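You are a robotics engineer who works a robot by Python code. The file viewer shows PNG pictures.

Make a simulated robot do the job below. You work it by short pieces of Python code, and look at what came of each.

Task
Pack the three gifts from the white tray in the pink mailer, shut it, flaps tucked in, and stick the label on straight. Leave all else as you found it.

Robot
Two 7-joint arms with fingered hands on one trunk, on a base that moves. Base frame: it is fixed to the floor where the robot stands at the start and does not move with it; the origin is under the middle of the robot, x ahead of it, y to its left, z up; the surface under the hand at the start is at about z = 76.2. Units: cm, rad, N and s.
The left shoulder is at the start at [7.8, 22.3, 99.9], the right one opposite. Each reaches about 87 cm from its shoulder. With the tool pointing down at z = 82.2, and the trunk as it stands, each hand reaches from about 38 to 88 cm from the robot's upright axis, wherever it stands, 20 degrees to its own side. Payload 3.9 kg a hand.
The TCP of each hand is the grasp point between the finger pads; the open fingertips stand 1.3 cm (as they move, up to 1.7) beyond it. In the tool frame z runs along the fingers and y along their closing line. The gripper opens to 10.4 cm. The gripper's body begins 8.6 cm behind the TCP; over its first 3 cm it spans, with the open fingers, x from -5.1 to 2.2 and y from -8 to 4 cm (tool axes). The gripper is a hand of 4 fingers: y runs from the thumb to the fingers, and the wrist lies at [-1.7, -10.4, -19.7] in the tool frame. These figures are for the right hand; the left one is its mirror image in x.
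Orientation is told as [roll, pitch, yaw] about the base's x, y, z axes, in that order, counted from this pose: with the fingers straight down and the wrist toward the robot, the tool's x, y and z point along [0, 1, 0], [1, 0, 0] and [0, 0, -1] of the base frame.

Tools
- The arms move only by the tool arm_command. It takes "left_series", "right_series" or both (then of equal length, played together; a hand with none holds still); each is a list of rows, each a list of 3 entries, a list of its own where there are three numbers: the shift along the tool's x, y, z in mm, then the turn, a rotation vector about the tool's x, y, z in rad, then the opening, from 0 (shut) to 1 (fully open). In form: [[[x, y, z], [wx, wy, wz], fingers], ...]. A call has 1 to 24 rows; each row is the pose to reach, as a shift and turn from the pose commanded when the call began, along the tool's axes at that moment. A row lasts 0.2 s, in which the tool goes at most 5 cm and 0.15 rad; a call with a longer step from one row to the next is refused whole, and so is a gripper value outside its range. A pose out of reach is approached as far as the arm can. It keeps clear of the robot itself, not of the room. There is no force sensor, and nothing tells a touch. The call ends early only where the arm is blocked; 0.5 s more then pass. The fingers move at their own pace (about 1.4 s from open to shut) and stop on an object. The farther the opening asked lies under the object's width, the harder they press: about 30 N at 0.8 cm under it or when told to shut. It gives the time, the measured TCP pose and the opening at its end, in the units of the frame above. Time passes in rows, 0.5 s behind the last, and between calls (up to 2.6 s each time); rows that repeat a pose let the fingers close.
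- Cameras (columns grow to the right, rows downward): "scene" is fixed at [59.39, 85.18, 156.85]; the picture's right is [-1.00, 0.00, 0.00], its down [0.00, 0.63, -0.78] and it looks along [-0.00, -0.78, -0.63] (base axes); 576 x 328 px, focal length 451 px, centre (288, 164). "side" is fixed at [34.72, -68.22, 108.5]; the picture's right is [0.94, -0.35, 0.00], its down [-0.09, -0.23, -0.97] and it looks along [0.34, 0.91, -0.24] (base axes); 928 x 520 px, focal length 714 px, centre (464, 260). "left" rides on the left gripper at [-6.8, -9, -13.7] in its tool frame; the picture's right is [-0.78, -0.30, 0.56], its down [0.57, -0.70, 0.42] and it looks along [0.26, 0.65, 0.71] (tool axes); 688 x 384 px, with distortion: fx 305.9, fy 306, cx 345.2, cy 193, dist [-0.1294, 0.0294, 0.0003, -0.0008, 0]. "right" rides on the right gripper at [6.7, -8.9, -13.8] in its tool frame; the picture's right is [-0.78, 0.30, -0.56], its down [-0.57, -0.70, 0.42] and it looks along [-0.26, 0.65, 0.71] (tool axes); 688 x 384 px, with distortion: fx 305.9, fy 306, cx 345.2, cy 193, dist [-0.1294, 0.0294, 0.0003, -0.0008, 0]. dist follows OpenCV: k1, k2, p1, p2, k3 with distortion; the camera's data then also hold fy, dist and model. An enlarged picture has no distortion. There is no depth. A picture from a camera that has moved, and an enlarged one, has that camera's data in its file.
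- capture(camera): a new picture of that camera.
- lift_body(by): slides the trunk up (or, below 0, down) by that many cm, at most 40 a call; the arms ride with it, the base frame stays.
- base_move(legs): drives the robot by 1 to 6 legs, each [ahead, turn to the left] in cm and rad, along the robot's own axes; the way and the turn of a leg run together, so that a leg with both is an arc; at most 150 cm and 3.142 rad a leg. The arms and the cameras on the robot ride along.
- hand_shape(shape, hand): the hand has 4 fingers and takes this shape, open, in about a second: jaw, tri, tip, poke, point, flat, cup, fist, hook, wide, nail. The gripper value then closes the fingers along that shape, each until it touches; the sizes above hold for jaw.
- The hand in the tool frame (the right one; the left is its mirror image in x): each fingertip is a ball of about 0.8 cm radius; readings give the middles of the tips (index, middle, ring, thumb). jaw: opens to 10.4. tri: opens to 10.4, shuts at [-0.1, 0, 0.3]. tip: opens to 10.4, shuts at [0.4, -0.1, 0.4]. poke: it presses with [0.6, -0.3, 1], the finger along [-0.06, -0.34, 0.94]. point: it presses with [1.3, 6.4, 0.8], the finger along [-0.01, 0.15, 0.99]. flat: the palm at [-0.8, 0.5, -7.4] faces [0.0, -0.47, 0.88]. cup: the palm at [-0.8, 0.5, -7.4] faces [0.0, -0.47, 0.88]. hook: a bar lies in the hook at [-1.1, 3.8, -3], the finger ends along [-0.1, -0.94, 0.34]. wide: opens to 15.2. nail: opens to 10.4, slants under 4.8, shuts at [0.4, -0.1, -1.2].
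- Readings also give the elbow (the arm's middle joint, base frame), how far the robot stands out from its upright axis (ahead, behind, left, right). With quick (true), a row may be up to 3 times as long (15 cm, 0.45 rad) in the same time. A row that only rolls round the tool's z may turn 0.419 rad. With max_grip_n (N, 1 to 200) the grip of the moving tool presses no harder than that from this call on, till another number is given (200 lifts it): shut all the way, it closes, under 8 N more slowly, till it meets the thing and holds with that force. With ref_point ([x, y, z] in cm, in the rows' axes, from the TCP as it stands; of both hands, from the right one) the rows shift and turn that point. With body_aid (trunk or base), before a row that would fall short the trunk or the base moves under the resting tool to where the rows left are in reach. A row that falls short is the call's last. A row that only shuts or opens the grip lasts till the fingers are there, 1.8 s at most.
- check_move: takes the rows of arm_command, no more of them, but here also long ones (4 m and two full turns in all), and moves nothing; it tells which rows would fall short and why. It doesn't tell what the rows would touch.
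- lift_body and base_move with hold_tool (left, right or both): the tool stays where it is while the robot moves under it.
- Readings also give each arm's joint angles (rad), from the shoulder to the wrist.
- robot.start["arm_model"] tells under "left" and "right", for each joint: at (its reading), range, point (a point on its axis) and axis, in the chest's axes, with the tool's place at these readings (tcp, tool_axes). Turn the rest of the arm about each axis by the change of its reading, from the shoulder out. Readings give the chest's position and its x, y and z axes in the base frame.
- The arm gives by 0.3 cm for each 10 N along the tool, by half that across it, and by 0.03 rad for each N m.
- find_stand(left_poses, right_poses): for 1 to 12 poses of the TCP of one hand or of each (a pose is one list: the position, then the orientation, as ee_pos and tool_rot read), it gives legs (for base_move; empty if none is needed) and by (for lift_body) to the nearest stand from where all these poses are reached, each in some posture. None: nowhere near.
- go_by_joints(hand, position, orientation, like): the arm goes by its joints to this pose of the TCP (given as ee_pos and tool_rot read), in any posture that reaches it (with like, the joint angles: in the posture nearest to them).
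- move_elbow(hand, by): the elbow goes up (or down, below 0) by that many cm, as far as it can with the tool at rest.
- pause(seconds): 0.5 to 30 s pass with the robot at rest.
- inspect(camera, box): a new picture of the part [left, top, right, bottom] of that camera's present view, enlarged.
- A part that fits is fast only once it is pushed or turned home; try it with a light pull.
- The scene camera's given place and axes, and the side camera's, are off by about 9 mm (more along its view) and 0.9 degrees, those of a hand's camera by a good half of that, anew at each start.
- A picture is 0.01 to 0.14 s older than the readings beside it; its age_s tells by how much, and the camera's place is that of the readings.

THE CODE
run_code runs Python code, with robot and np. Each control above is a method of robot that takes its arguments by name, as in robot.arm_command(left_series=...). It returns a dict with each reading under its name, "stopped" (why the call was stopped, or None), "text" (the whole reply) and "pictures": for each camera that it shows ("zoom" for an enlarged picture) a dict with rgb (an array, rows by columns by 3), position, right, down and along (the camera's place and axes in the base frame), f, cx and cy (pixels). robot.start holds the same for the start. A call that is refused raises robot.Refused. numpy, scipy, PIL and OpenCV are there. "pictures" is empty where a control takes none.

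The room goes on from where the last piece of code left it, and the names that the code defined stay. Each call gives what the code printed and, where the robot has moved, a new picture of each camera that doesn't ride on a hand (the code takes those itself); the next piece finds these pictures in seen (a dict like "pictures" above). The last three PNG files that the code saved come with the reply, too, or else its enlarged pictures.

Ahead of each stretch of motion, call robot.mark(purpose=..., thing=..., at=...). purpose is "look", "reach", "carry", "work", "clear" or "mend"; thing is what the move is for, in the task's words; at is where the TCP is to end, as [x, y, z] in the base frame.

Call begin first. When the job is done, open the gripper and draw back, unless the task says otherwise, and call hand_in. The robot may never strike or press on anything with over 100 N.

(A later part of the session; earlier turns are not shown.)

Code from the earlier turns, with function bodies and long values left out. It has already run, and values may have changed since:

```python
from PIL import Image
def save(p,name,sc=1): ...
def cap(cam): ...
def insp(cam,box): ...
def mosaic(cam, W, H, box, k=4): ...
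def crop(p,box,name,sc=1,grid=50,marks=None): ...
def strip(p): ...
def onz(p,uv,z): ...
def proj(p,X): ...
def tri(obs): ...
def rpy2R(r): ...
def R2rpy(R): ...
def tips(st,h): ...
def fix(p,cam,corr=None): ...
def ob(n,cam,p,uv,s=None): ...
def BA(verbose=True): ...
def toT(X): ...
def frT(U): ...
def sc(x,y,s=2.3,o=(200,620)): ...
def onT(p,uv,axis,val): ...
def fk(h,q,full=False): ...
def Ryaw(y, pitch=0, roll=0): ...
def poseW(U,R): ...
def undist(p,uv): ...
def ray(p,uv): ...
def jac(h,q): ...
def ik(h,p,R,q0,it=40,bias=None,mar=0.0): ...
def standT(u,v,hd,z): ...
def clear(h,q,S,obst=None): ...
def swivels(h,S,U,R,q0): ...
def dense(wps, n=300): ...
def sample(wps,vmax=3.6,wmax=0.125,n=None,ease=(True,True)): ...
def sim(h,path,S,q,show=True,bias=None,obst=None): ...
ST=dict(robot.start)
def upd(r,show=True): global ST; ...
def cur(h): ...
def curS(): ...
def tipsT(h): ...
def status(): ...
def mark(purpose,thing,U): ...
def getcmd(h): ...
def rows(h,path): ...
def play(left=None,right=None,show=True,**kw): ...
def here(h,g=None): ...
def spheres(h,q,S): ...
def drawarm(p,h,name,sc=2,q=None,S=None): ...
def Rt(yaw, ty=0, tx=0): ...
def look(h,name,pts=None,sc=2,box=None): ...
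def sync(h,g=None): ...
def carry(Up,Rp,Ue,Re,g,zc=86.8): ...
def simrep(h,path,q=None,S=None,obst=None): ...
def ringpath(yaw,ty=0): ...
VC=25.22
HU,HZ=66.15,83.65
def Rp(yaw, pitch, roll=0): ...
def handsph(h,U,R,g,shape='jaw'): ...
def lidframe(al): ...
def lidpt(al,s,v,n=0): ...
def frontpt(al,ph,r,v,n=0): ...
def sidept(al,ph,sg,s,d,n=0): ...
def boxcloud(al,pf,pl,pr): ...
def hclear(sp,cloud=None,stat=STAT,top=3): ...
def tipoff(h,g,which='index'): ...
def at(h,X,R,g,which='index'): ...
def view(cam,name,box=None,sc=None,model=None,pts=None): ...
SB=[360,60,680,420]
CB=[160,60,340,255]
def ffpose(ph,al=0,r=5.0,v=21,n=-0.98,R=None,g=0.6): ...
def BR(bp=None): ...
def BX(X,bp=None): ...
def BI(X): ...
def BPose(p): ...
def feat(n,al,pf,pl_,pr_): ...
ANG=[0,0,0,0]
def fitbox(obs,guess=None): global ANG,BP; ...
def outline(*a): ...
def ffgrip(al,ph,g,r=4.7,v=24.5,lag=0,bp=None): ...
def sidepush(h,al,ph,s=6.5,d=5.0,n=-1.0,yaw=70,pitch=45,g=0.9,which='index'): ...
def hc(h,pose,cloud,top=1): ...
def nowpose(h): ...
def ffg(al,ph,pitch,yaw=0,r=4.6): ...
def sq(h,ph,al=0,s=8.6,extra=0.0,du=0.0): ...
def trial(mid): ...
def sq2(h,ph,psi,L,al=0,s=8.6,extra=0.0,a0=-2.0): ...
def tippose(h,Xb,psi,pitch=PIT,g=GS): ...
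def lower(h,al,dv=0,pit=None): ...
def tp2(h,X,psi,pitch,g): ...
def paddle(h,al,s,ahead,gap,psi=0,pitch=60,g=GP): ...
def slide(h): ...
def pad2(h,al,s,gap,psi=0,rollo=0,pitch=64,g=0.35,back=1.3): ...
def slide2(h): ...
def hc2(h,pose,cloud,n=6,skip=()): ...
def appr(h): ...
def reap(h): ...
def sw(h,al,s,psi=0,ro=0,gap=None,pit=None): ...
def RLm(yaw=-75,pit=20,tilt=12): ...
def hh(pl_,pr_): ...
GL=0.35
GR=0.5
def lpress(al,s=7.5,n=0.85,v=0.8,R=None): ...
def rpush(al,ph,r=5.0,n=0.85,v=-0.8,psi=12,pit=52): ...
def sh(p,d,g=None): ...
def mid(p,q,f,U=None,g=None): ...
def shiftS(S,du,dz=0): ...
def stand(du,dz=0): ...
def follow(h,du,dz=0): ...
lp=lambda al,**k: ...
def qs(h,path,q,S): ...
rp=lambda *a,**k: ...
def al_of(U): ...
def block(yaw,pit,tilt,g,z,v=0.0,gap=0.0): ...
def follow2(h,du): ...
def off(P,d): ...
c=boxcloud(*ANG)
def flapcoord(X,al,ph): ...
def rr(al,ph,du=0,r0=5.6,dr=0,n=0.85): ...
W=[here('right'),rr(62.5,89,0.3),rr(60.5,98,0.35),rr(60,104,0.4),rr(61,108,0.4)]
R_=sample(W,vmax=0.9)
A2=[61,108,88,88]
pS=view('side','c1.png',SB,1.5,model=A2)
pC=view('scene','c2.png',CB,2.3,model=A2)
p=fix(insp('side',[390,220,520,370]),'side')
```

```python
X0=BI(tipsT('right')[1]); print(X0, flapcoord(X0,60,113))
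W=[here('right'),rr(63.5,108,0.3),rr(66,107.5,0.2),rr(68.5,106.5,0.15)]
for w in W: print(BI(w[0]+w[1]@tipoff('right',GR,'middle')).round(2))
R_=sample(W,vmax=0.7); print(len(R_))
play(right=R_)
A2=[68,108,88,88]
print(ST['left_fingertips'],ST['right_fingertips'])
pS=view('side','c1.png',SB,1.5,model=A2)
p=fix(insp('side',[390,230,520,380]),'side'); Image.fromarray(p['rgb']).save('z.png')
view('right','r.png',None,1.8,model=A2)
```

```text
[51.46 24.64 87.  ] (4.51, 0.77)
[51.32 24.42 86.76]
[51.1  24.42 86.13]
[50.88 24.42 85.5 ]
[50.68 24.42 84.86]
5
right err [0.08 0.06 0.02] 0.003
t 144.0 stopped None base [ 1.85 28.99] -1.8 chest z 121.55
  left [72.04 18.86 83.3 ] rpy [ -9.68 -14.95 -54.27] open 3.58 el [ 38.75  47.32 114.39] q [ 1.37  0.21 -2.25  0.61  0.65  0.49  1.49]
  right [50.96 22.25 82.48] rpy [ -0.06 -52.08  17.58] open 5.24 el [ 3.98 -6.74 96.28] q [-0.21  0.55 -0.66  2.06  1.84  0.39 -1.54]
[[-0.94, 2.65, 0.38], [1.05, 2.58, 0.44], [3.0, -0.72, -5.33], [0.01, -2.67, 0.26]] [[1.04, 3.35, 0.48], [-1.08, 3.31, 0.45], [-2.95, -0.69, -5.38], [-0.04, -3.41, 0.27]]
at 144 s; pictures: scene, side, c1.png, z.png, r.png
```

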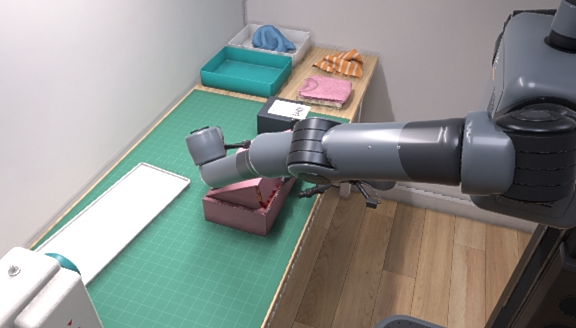

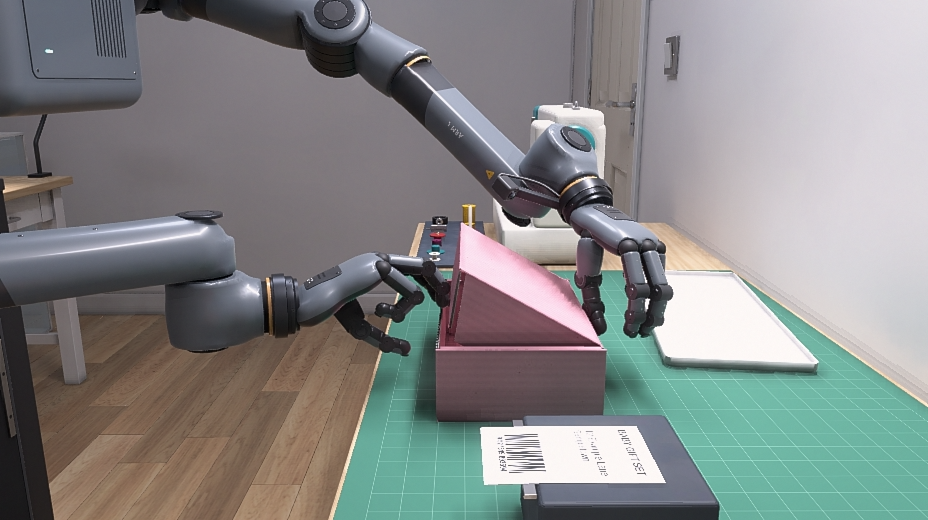

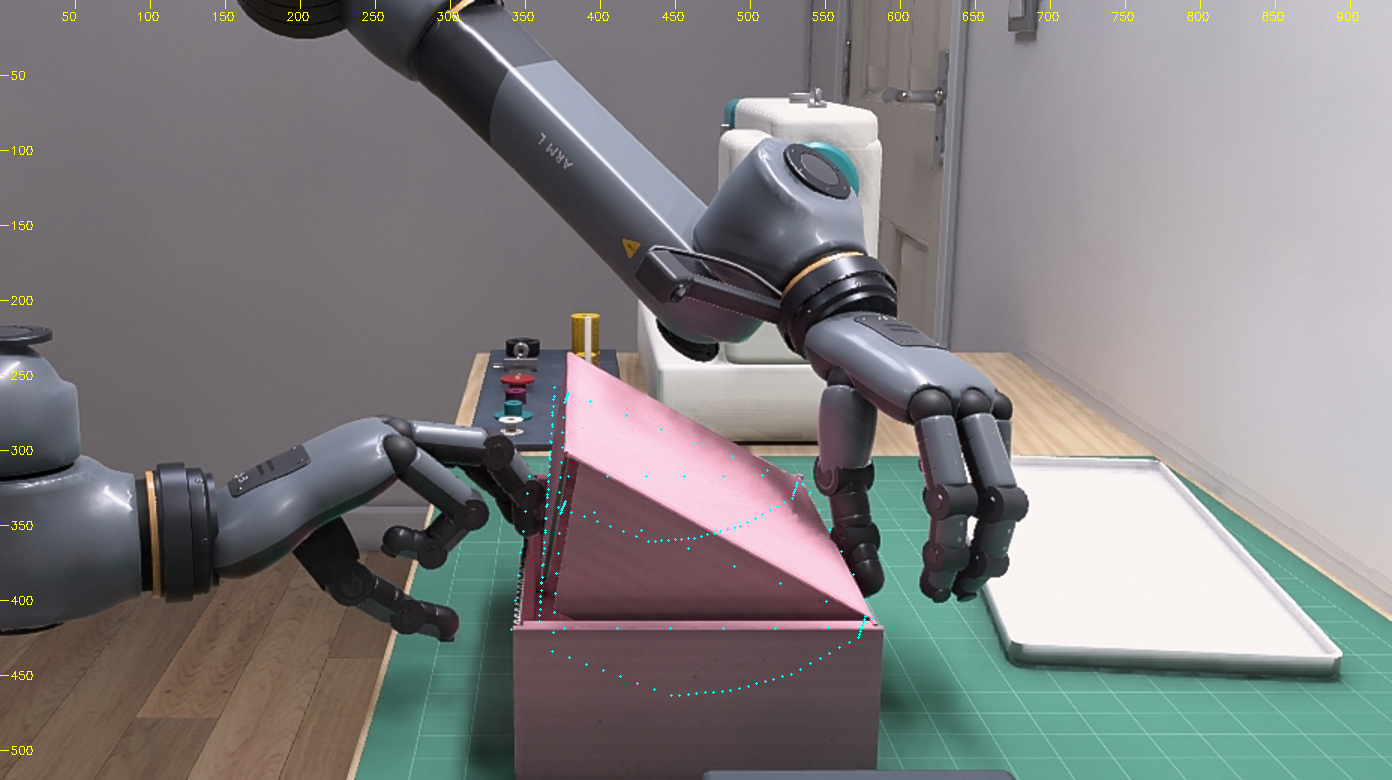

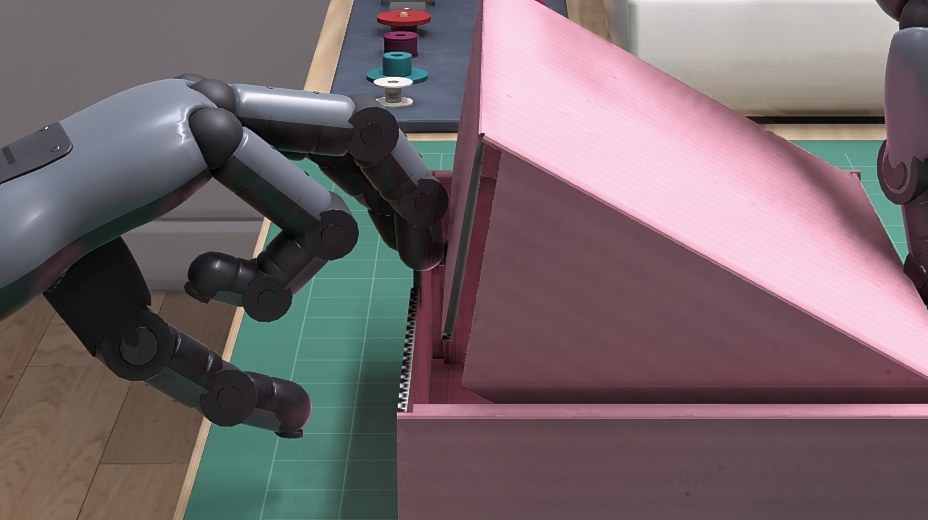

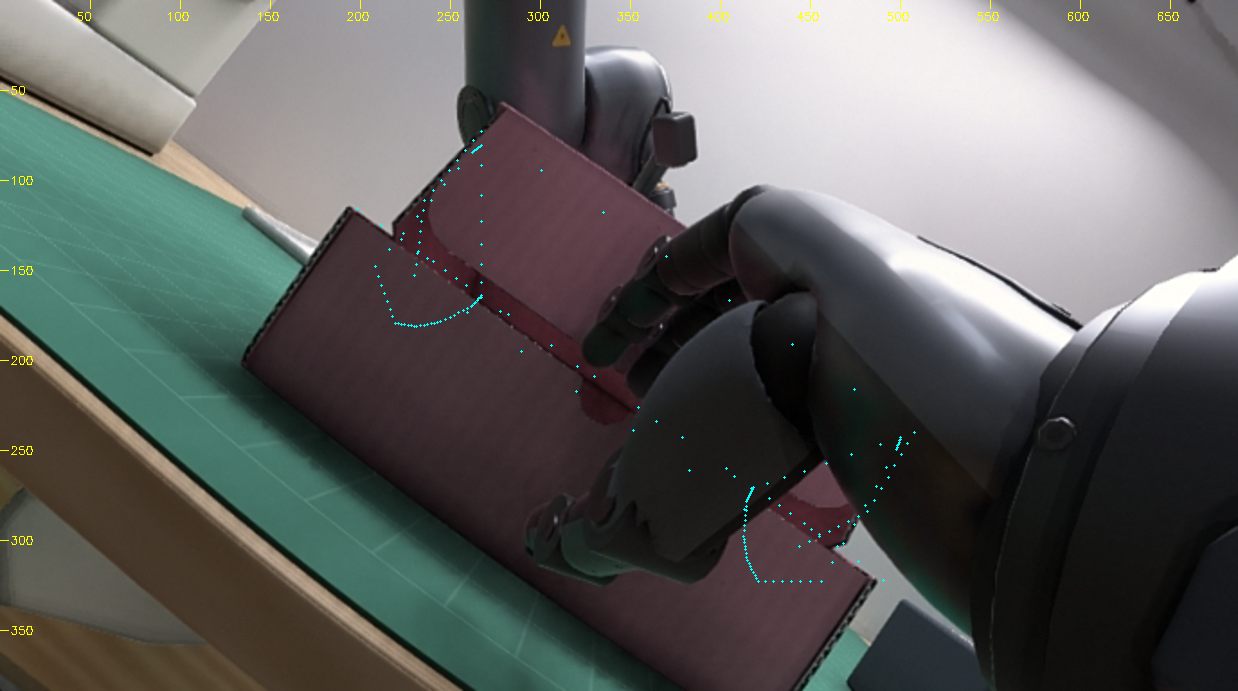

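```python
pC=view('scene','c2.png',CB,2.3,model=[60,108,88,88])
fitbox([(pS,1.5,dict(FRt=(514,627),BRt=(884,628),lidR=(567,452),lidL=(568,353))),(pC,2.3,dict(BLt=(478,535),BLb=(491,619),FLb=(725,682),FLt=(724,594)))],guess=None)
ANG[1]=108; ANG[2]=ANG[3]=88
print('right',flapcoord(BI(tipsT('right')[1]),ANG[0],108),BI(tipsT('right')[1]))
hl=here('left'); print('err',cur('left')[0]-hl[0],'thumb',BI(tipsT('left')[3]))
Rb=BR().T@hl[1]
def lth(u,z,v=None): return BPose(at('left',np.array([u,23.4 if v is None else v,z]),Rb,GL,'thumb'))
c60=boxcloud(60,108,88,88); c60={'lid':np.array([lidpt(60,s,v,-0.05) for s in np.arange(0,15.4,0.08) for v in np.arange(18,37,0.1)])}
def clr(p): return hc2('left',p,c60,1)[0]
def clrx(p):
    m_=9
    for c_,r_,nm in handsph('left',*p,'tri'):
        if not nm.startswith('thumb'): continue
        X=BI(c_); d1=np.hypot(max(0,X[0]-66.3),max(0,X[2]-83.77))-r_
        s=np.clip((HU-X[0])*np.sin(np.radians(60))+(X[2]-HZ)*0.5,0,15.4); P=lidpt(60,s,X[1],-0.05)
        m_=min(m_,d1 if X[0]>66 else 9,np.linalg.norm(P-X)-r_)
    return m_
for z in (82.1,82.6,83.1,83.6,84.0,84.3,84.6,85.0,85.5):
    us=np.arange(69,63,-0.02); k=next(i for i,u in enumerate(us) if clrx(lth(u,z))<0); print(z,round(us[k],2))
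print([ (a,s,lidpt(a,s,0,-0.85)[[0,2]].round(2).tolist()) for a,s in ((60,1),(60,2.3),(66,3.2),(74,4.2),(80,5.5),(90,7))])
```

```text
BP [ 2.9  -2.55 -0.23] ANG [60.26 42.   88.   88.  ] res [ 0.    0.07 -0.03 -0.03  0.12  0.08  0.18  0.1   0.07 -0.06  0.07 -0.09  0.09  0.06  0.01  0.3 ]
right (6.78, 0.7) [50.67 24.46 84.82]
err [0.04 0.01 0.24] thumb [67.66 23.47 82.36]
82.1 67.72
82.6 67.7
83.1 67.44
83.6 67.24
84.0 67.1
84.3 66.94
84.6 66.44
85.0 65.6
85.5 64.72
[(60, 1, [65.71, 84.89]), (60, 2.3, [64.58, 85.54]), (66, 3.2, [63.57, 85.73]), (74, 4.2, [62.35, 85.62]), (80, 5.5, [60.88, 85.44]), (90, 7, [59.15, 84.5])]
at 144 s; pictures: c2.png
```

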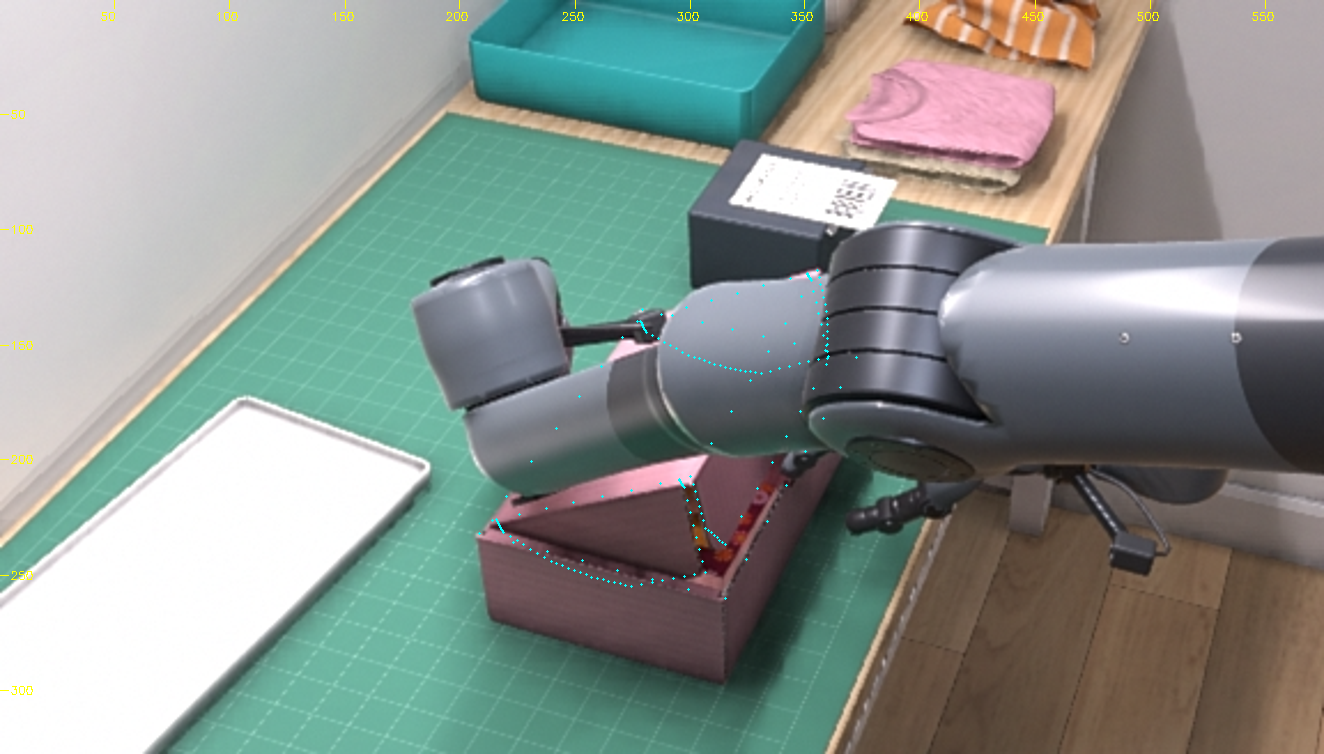

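```python
def lon(al,s,n=0.85): X=lidpt(al,s,23.4,-n); return lth(X[0],X[2])
W=[hl,lth(67.55,82.7),lth(67.15,83.55),lth(66.8,84.2),lth(66.3,84.5),lon(60,1.2,0.76),lon(60,2.5,0.76),lon(60,4.3,0.76),lon(60.5,5.8,0.76),lon(63.5,6.2,0.76),lon(68.5,6.2,0.72),lon(73,6.2,0.7)]
L=W[1:]
print([hc2('left',p,boxcloud(60,108,88,88),8)[2:4] for p in (L[3],L[7])])
mark('work','lid of the pink mailer',L[-1][0])
play(left=L)
A2=[73,108,88,88]
print(ST['left_fingertips'],ST['right_fingertips'])
pS=view('side','c1.png',SB,1.5,model=A2)
p=fix(insp('side',[390,230,520,380]),'side'); Image.fromarray(p['rgb']).save('z.png')
view('right','r.png',None,1.8,model=A2)
```

```text
[[(0.3, 'thumb', 'back'), (0.3, 'thumb', 'lid')], [(2.2, 'index_tip', 'lid'), (2.7, 'index', 'lid')]]
left err [0.32 0.3  0.9 ] 0.005
!! t: 146.7
left_ee_pos: [67.7, -4.73, 87.89]
left_tool_rot: [-0.164, -0.26, -1.3]
left_opening: 3.23
left_shape: tri
left_fingertips: [[-0.94, 2.65, 0.38], [1.05, 2.58, 0.44], [3.0, -0.72, -5.33], [0.1, -2.23, 0.27]]
left_joint angles: [1.433, 0.599, -1.943, 1.335, 0.494, 0.093, 1.354]
left_elbow: [56.95, 39.32, 120.17]
right_ee_pos: [55.37, 3.27, 82.46]
right_tool_rot: [-0.001, -0.909, -0.048]
right_opening: 5.1
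right_shape: tri
right_fingertips: [[1.04, 3.35, 0.48], [-1.09, 3.24, 0.38], [-2.95, -0.69, -5.38], [-0.04, -3.41, 0.27]]
right_joint angles: [-0.208, 0.548, -0.66, 2.058, 1.845, 0.389,
t 146.7 stopped None base [ 1.85 28.99] -1.7 chest z 121.7
  left [65.11 19.15 87.89] rpy [ -9.4 -14.9 -54.1] open 3.23 el [ 39.68  56.7  120.17] q [ 1.43  0.6  -1.94  1.33  0.49  0.09  1.35]
  right [50.76 22.36 82.46] rpy [ -0.06 -52.08  17.64] open 5.1 el [ 3.93 -6.78 96.33] q [-0.21  0.55 -0.66  2.06  1.84  0.39 -1.54]
[[-0.94, 2.65, 0.38], [1.05, 2.58, 0.44], [3.0, -0.72, -5.33], [0.1, -2.23, 0.27]] [[1.04, 3.35, 0.48], [-1.09, 3.24, 0.38], [-2.95, -0.69, -5.38], [-0.04, -3.41, 0.27]]
at 147 s; pictures: scene, side, c1.png, z.png, r.png
```

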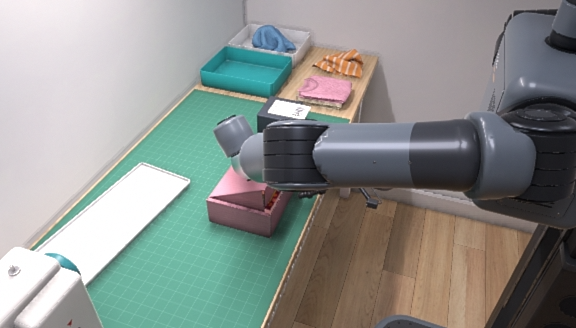

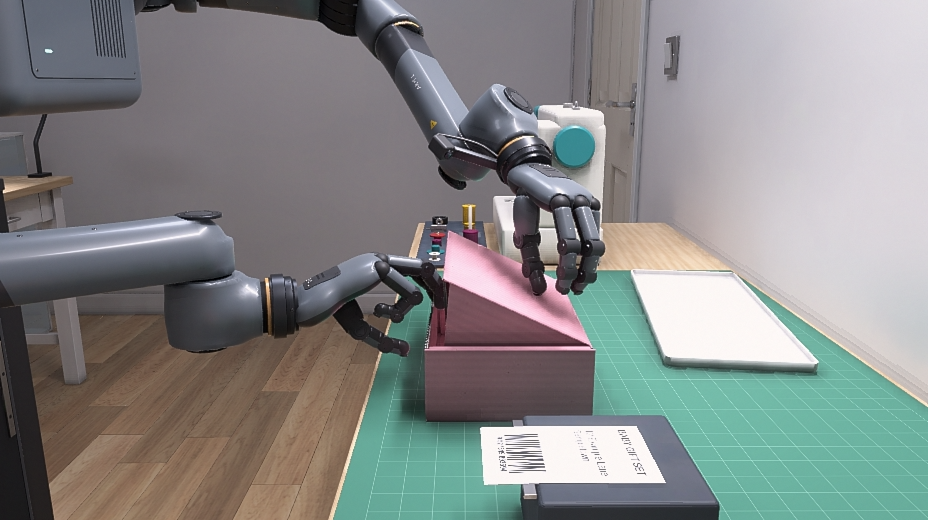

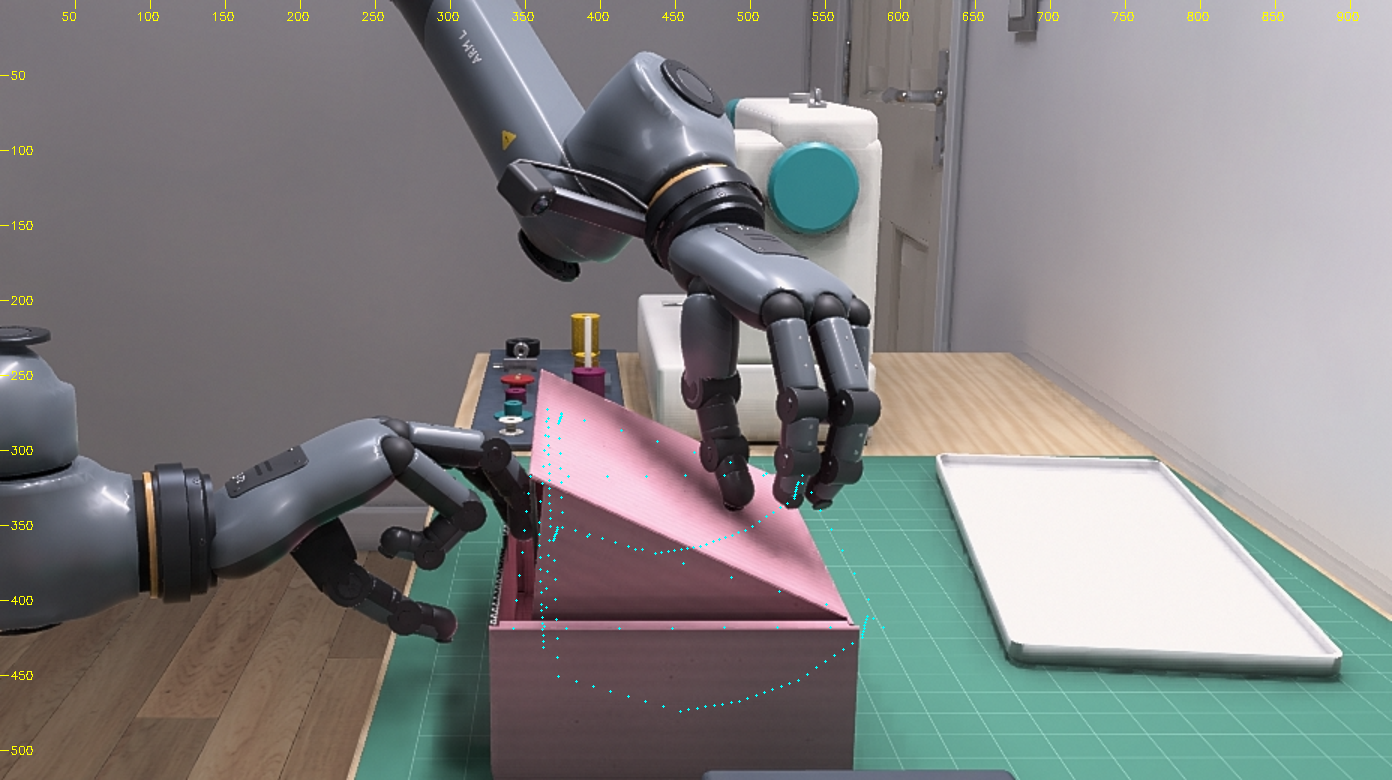

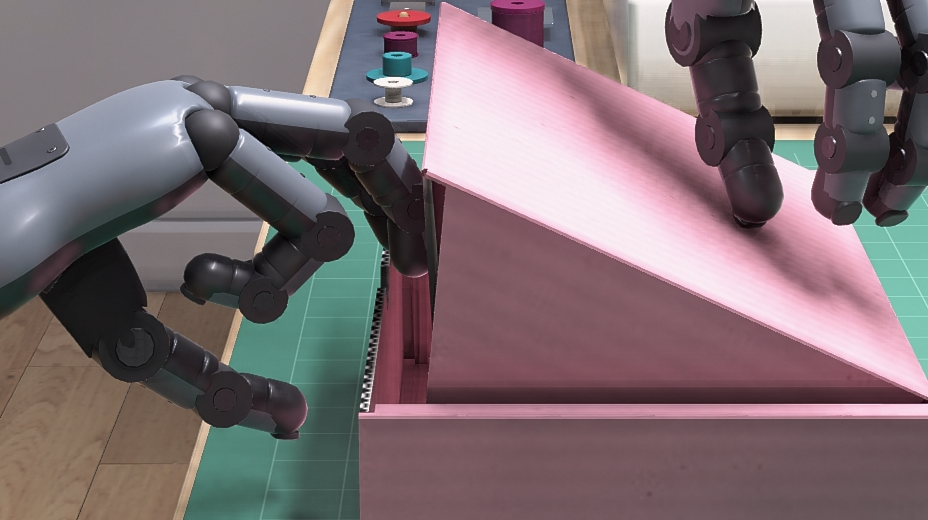

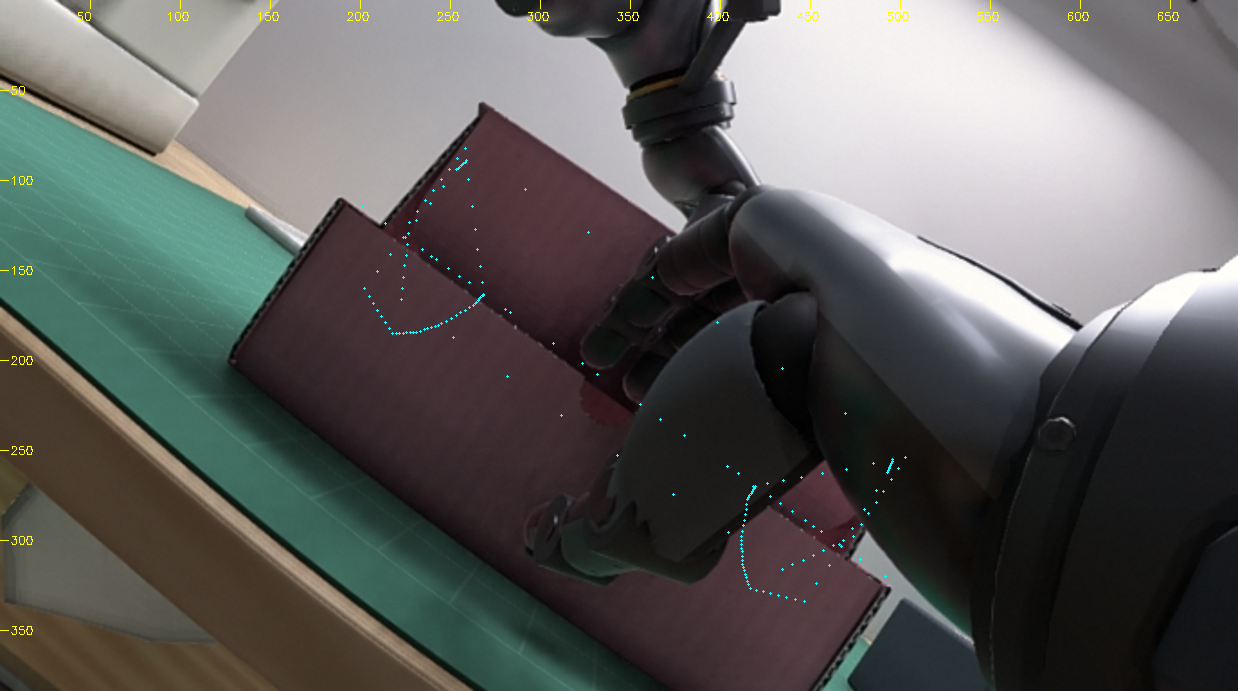

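```python
hr=here('right')
R_=[sh(hr,(-0.5,0,0.03)),sh(hr,(-1.1,0,0.08))]
mark('work','front flap of the pink mailer',R_[-1][0])
play(right=R_)
print('left err',cur('left')[0]-here('left')[0],ST['left_fingertips'],ST['right_fingertips'])
pS=view('side','c1.png',SB,1.5,model=A2)
p=fix(insp('side',[390,230,520,380]),'side'); Image.fromarray(p['rgb']).save('z.png')
view('right','r.png',None,1.8,model=A2)
```

```text
right err [-0.17  0.05  0.03] 0.003
t 147.6 stopped None base [ 1.85 28.99] -1.8 chest z 121.62
  left [64.92 18.86 87.55] rpy [ -9.4  -14.9  -54.21] open 3.73 el [ 39.87  56.74 120.28] q [ 1.43  0.59 -1.94  1.33  0.49  0.09  1.35]
  right [49.61 22.25 82.57] rpy [  0.   -51.85  17.52] open 5.22 el [ 3.04 -6.87 96.59] q [-0.24  0.56 -0.67  2.08  1.83  0.4  -1.54]
left err [0.13 0.   0.56] [[-0.94, 2.65, 0.38], [1.05, 2.58, 0.44], [3.0, -0.72, -5.33], [-0.04, -2.61, 0.35]] [[1.04, 3.35, 0.48], [-1.15, 3.38, 0.4], [-2.95, -0.69, -5.38], [-0.04, -3.41, 0.27]]
at 148 s; pictures: scene, side, c1.png, z.png, r.png
```

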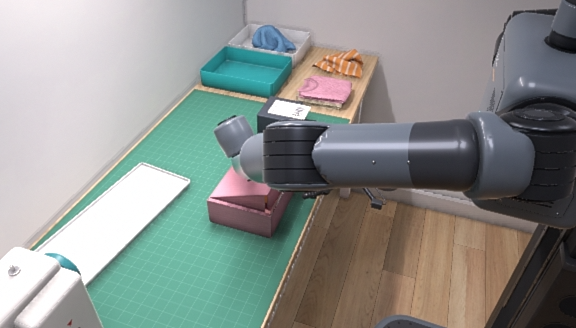

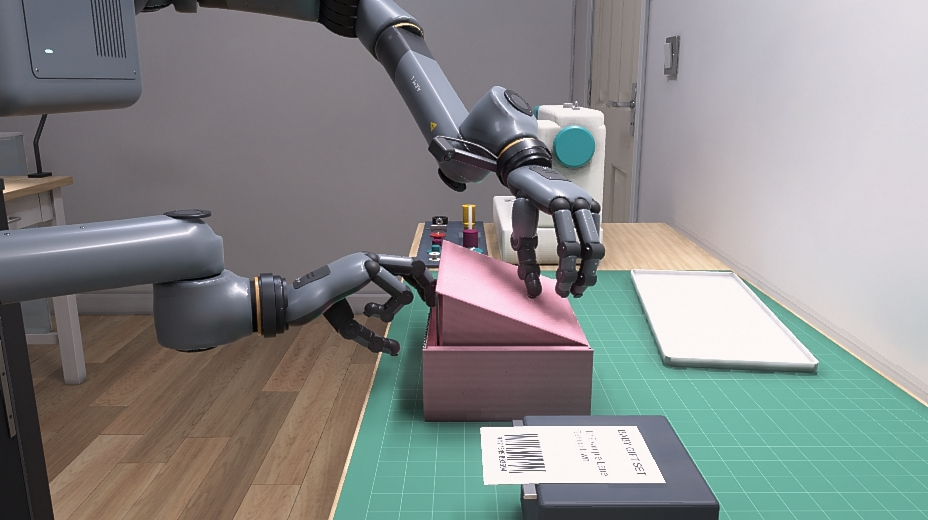

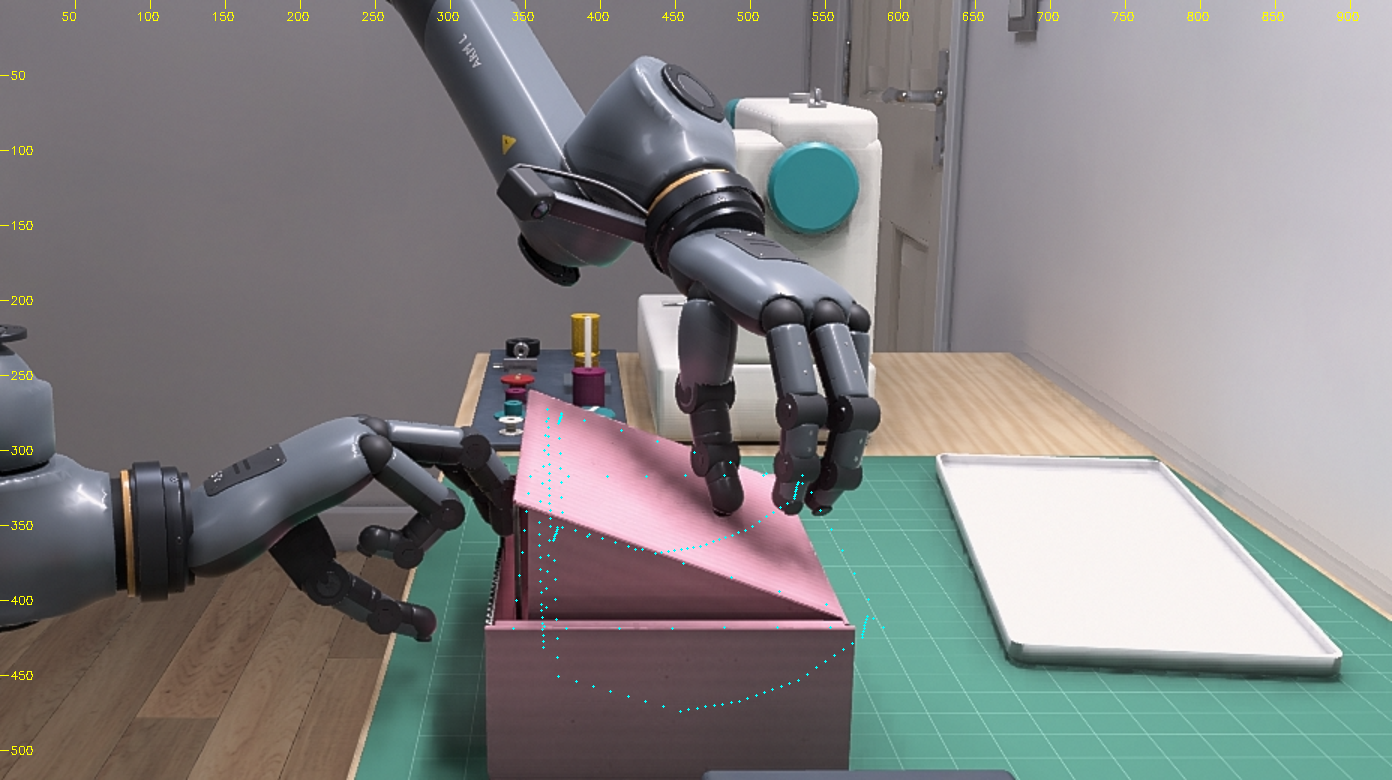

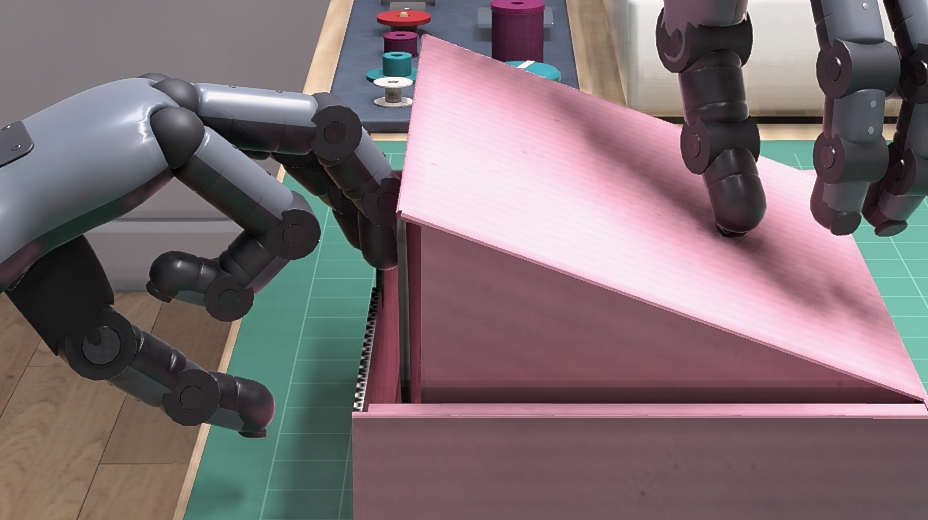

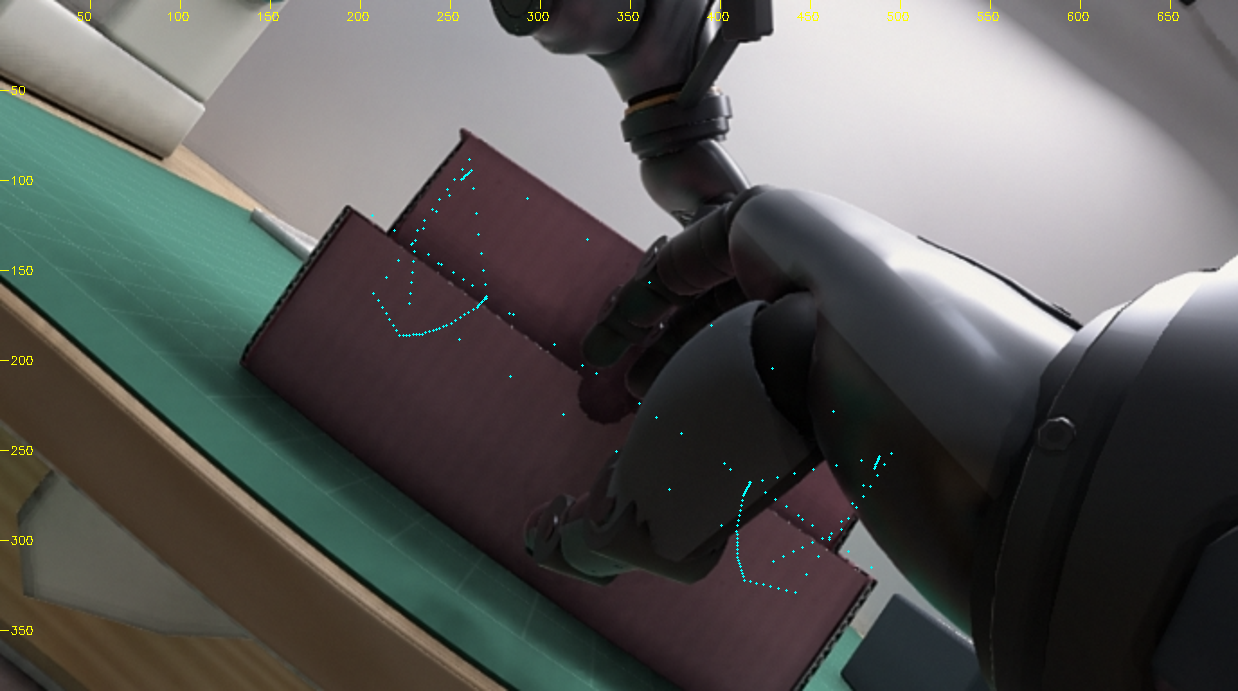

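```python
pC=view('scene','c2.png',CB,2.3,model=[69,108,88,88])
fitbox([(pS,1.5,dict(FRt=(485,627),BRt=(854,627),lidR=(514,501),lidL=(529,390)))],guess=None)
ANG[1]=108; ANG[2]=ANG[3]=88
pS=view('side','c1.png',SB,1.5,model=ANG)
pC=view('scene','c2.png',CB,2.3,model=ANG)
AL=ANG[0]
def rlid(al,s=14.0,n=0.95,v=-0.8,psi=12,pit=50): return BPose(at('right',lidpt(al,s,VC+v,-n),Rp(psi,pit),GR,'middle'))
hr=here('right'); print(BI(hr[0]),BI(rlid(AL)[0]))
WR=[hr,sh(hr,(-1.3,0,0.6)),mid(hr,rlid(AL),0.5,BI(hr[0])+[-1.0,0,5.0]),rlid(AL,14.6,2.0),rlid(AL,14,1.0),rlid(75,14),rlid(80,14),rlid(84,14)]
R_=sample(WR,vmax=1.7); print(len(R_))
c=boxcloud(AL,103,88,88)
for p in R_: print(np.round(BI(p[0]),1),hc2('right',p,c,3),hh(here('left'),p))
for a in (80,85,90): print(a,hc2('right',rlid(a),boxcloud(a,93,88,88),6))
```

```text
BP [ 1.53 -2.43  0.01] ANG [ 68.95 108.    88.    88.  ] res [-0.05  0.04 -0.07 -0.03  0.11 -0.01  0.01  0.05]
[48.25 24.63 82.54] [50.75 24.98 87.24]
11
[47.9 24.6 82.6] [(-0.2, 'middle_tip', 'ff'), (0.0, 'middle', 'ff'), (0.4, 'index_tip', 'ff')] (9.1, 'cam', 'index')
[47.  24.6 83. ] [(0.8, 'middle_tip', 'ff'), (1.0, 'middle', 'ff'), (1.0, 'middle_tip', 'front')] (9.1, 'cam', 'index')
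[47.  24.6 84.6] [(1.0, 'middle_tip', 'ff'), (1.2, 'middle', 'ff'), (1.6, 'index_tip', 'ff')] (7.8, 'cam', 'index')
[47.1 24.6 86.3] [(1.1, 'middle_tip', 'ff'), (1.4, 'middle', 'ff'), (1.5, 'middle_tip', 'lid')] (6.4, 'cam', 'index')
[47.6 24.7 87.8] [(1.0, 'middle_tip', 'ff'), (1.2, 'middle_tip', 'lid'), (1.5, 'index_tip', 'ff')] (4.9, 'cam', 'index')
[49.2 24.8 88.2] [(0.7, 'index_tip', 'ff'), (0.7, 'middle_tip', 'ff'), (0.7, 'middle_tip', 'lid')] (3.7, 'cam', 'index')
[50.7 25.  88.2] [(0.9, 'index_tip', 'lid'), (1.0, 'index_tip', 'ff'), (1.0, 'middle_tip', 'lid')] (3.2, 'cam', 'index')
[50.5 25.  86.5] [(-0.7, 'index_tip', 'lid'), (-0.6, 'middle_tip', 'lid'), (-0.3, 'index', 'lid')] (4.7, 'cam', 'index')
[49.9 25.  85. ] [(-0.9, 'middle', 'lid'), (-0.8, 'index', 'ff'), (-0.7, 'middle', 'ff')] (6.1, 'cam', 'index')
[49.7 25.  84.1] [(-0.8, 'index', 'ff'), (-0.7, 'middle', 'ff'), (-0.2, 'index_tip', 'ff')] (7.1, 'cam', 'index')
[49.7 25.  83.7] [(-0.8, 'middle', 'ff'), (-0.7, 'index', 'ff'), (-0.2, 'index_tip', 'ff')] (7.3, 'thumb', 'middle_tip')
80 [(0.1, 'index_tip', 'lid'), (0.2, 'middle_tip', 'lid'), (0.6, 'index', 'lid'), (0.6, 'index_tip', 'ff'), (0.6, 'middle', 'lid'), (0.8, 'index', 'ff')]
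85 [(0.1, 'index_tip', 'lid'), (0.2, 'middle_tip', 'lid'), (0.6, 'index_tip', 'ff'), (0.7, 'index', 'lid'), (0.7, 'middle', 'lid'), (0.9, 'index', 'ff')]
90 [(0.2, 'index_tip', 'lid'), (0.2, 'middle_tip', 'lid'), (0.6, 'index_tip', 'front'), (0.7, 'index', 'lid'), (0.7, 'index_tip', 'ff'), (0.7, 'middle', 'lid')]
at 148 s; pictures: c1.png, c2.png
```

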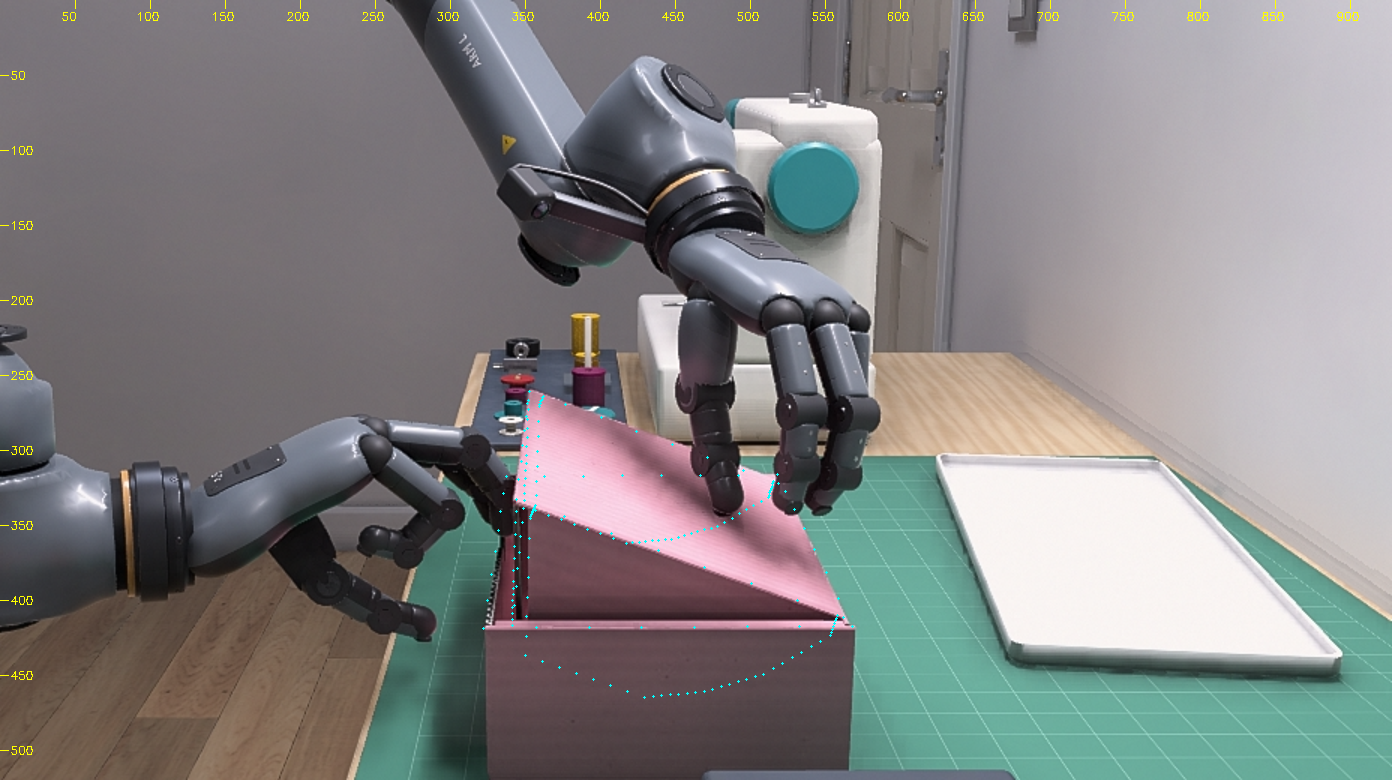

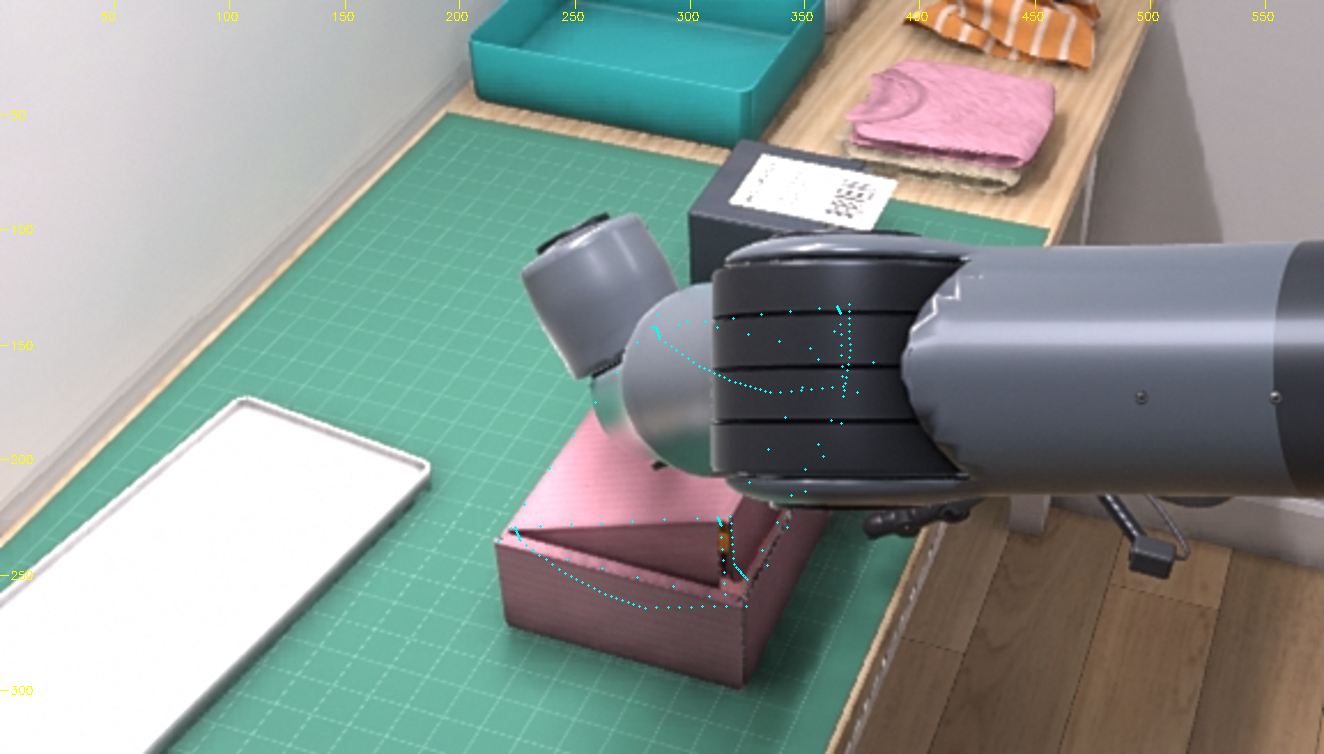

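```python
WR=[hr,sh(hr,(-1.7,0,0.7)),mid(hr,rlid(AL),0.5,BI(hr[0])+[-1.4,0,5.0]),rlid(AL,14.6,2.0),rlid(AL+1,14,1.0),rlid(76,14),rlid(82,14)]
R_=list(sample(WR,vmax=1.8,ease=(True,False)))+[rlid(86,14),rlid(88.7,14),rlid(90,14)]
hl=here('left'); n=len(R_)
L=[hl]*(n-4)+[sh(hl,(0,0.3,0.6)),sh(hl,(0,1.0,1.8)),sh(hl,(0,1.8,2.8)),sh(hl,(0,2.2,3.2))]
mark('work','lid of the pink mailer',R_[-1][0])
play(left=L,right=R_)
A2=[90,90,88,88]
print(ST['right_fingertips'],[np.round(BI(t),2) for t in tipsT('right')])
pS=view('side','c1.png',SB,1.5,model=A2)
p=fix(insp('side',[400,250,620,400]),'side'); Image.fromarray(p['rgb']).save('z.png')
view('right','r.png',None,1.8,model=A2)
```

```text
left err [ 0.11  0.19 -0.03] 0.005
right err [0.02 0.26 0.15] 0.005
t 150.7 stopped None base [ 1.85 28.99] -1.8 chest z 121.65
  left [64.89 21.25 90.16] rpy [ -9.68 -14.95 -54.1 ] open 3.54 el [ 39.04  58.83 122.91] q [ 1.49  0.69 -1.97  1.43  0.49  0.11  1.37]
  right [51.03 22.81 82.43] rpy [ -0.34 -49.96  12.42] open 5.25 el [ 4.56 -5.87 95.53] q [-0.19  0.51 -0.68  2.06  1.96  0.51 -1.69]
[[1.04, 3.35, 0.48], [-1.15, 3.38, 0.4], [-2.95, -0.69, -5.38], [-0.04, -3.41, 0.27]] [array([51.75, 26.8 , 84.68]), array([52.17, 24.65, 84.76]), array([45.66, 21.41, 85.37]), array([47.57, 24.77, 79.65])]
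at 151 s; pictures: scene, side, c1.png, z.png, r.png
```

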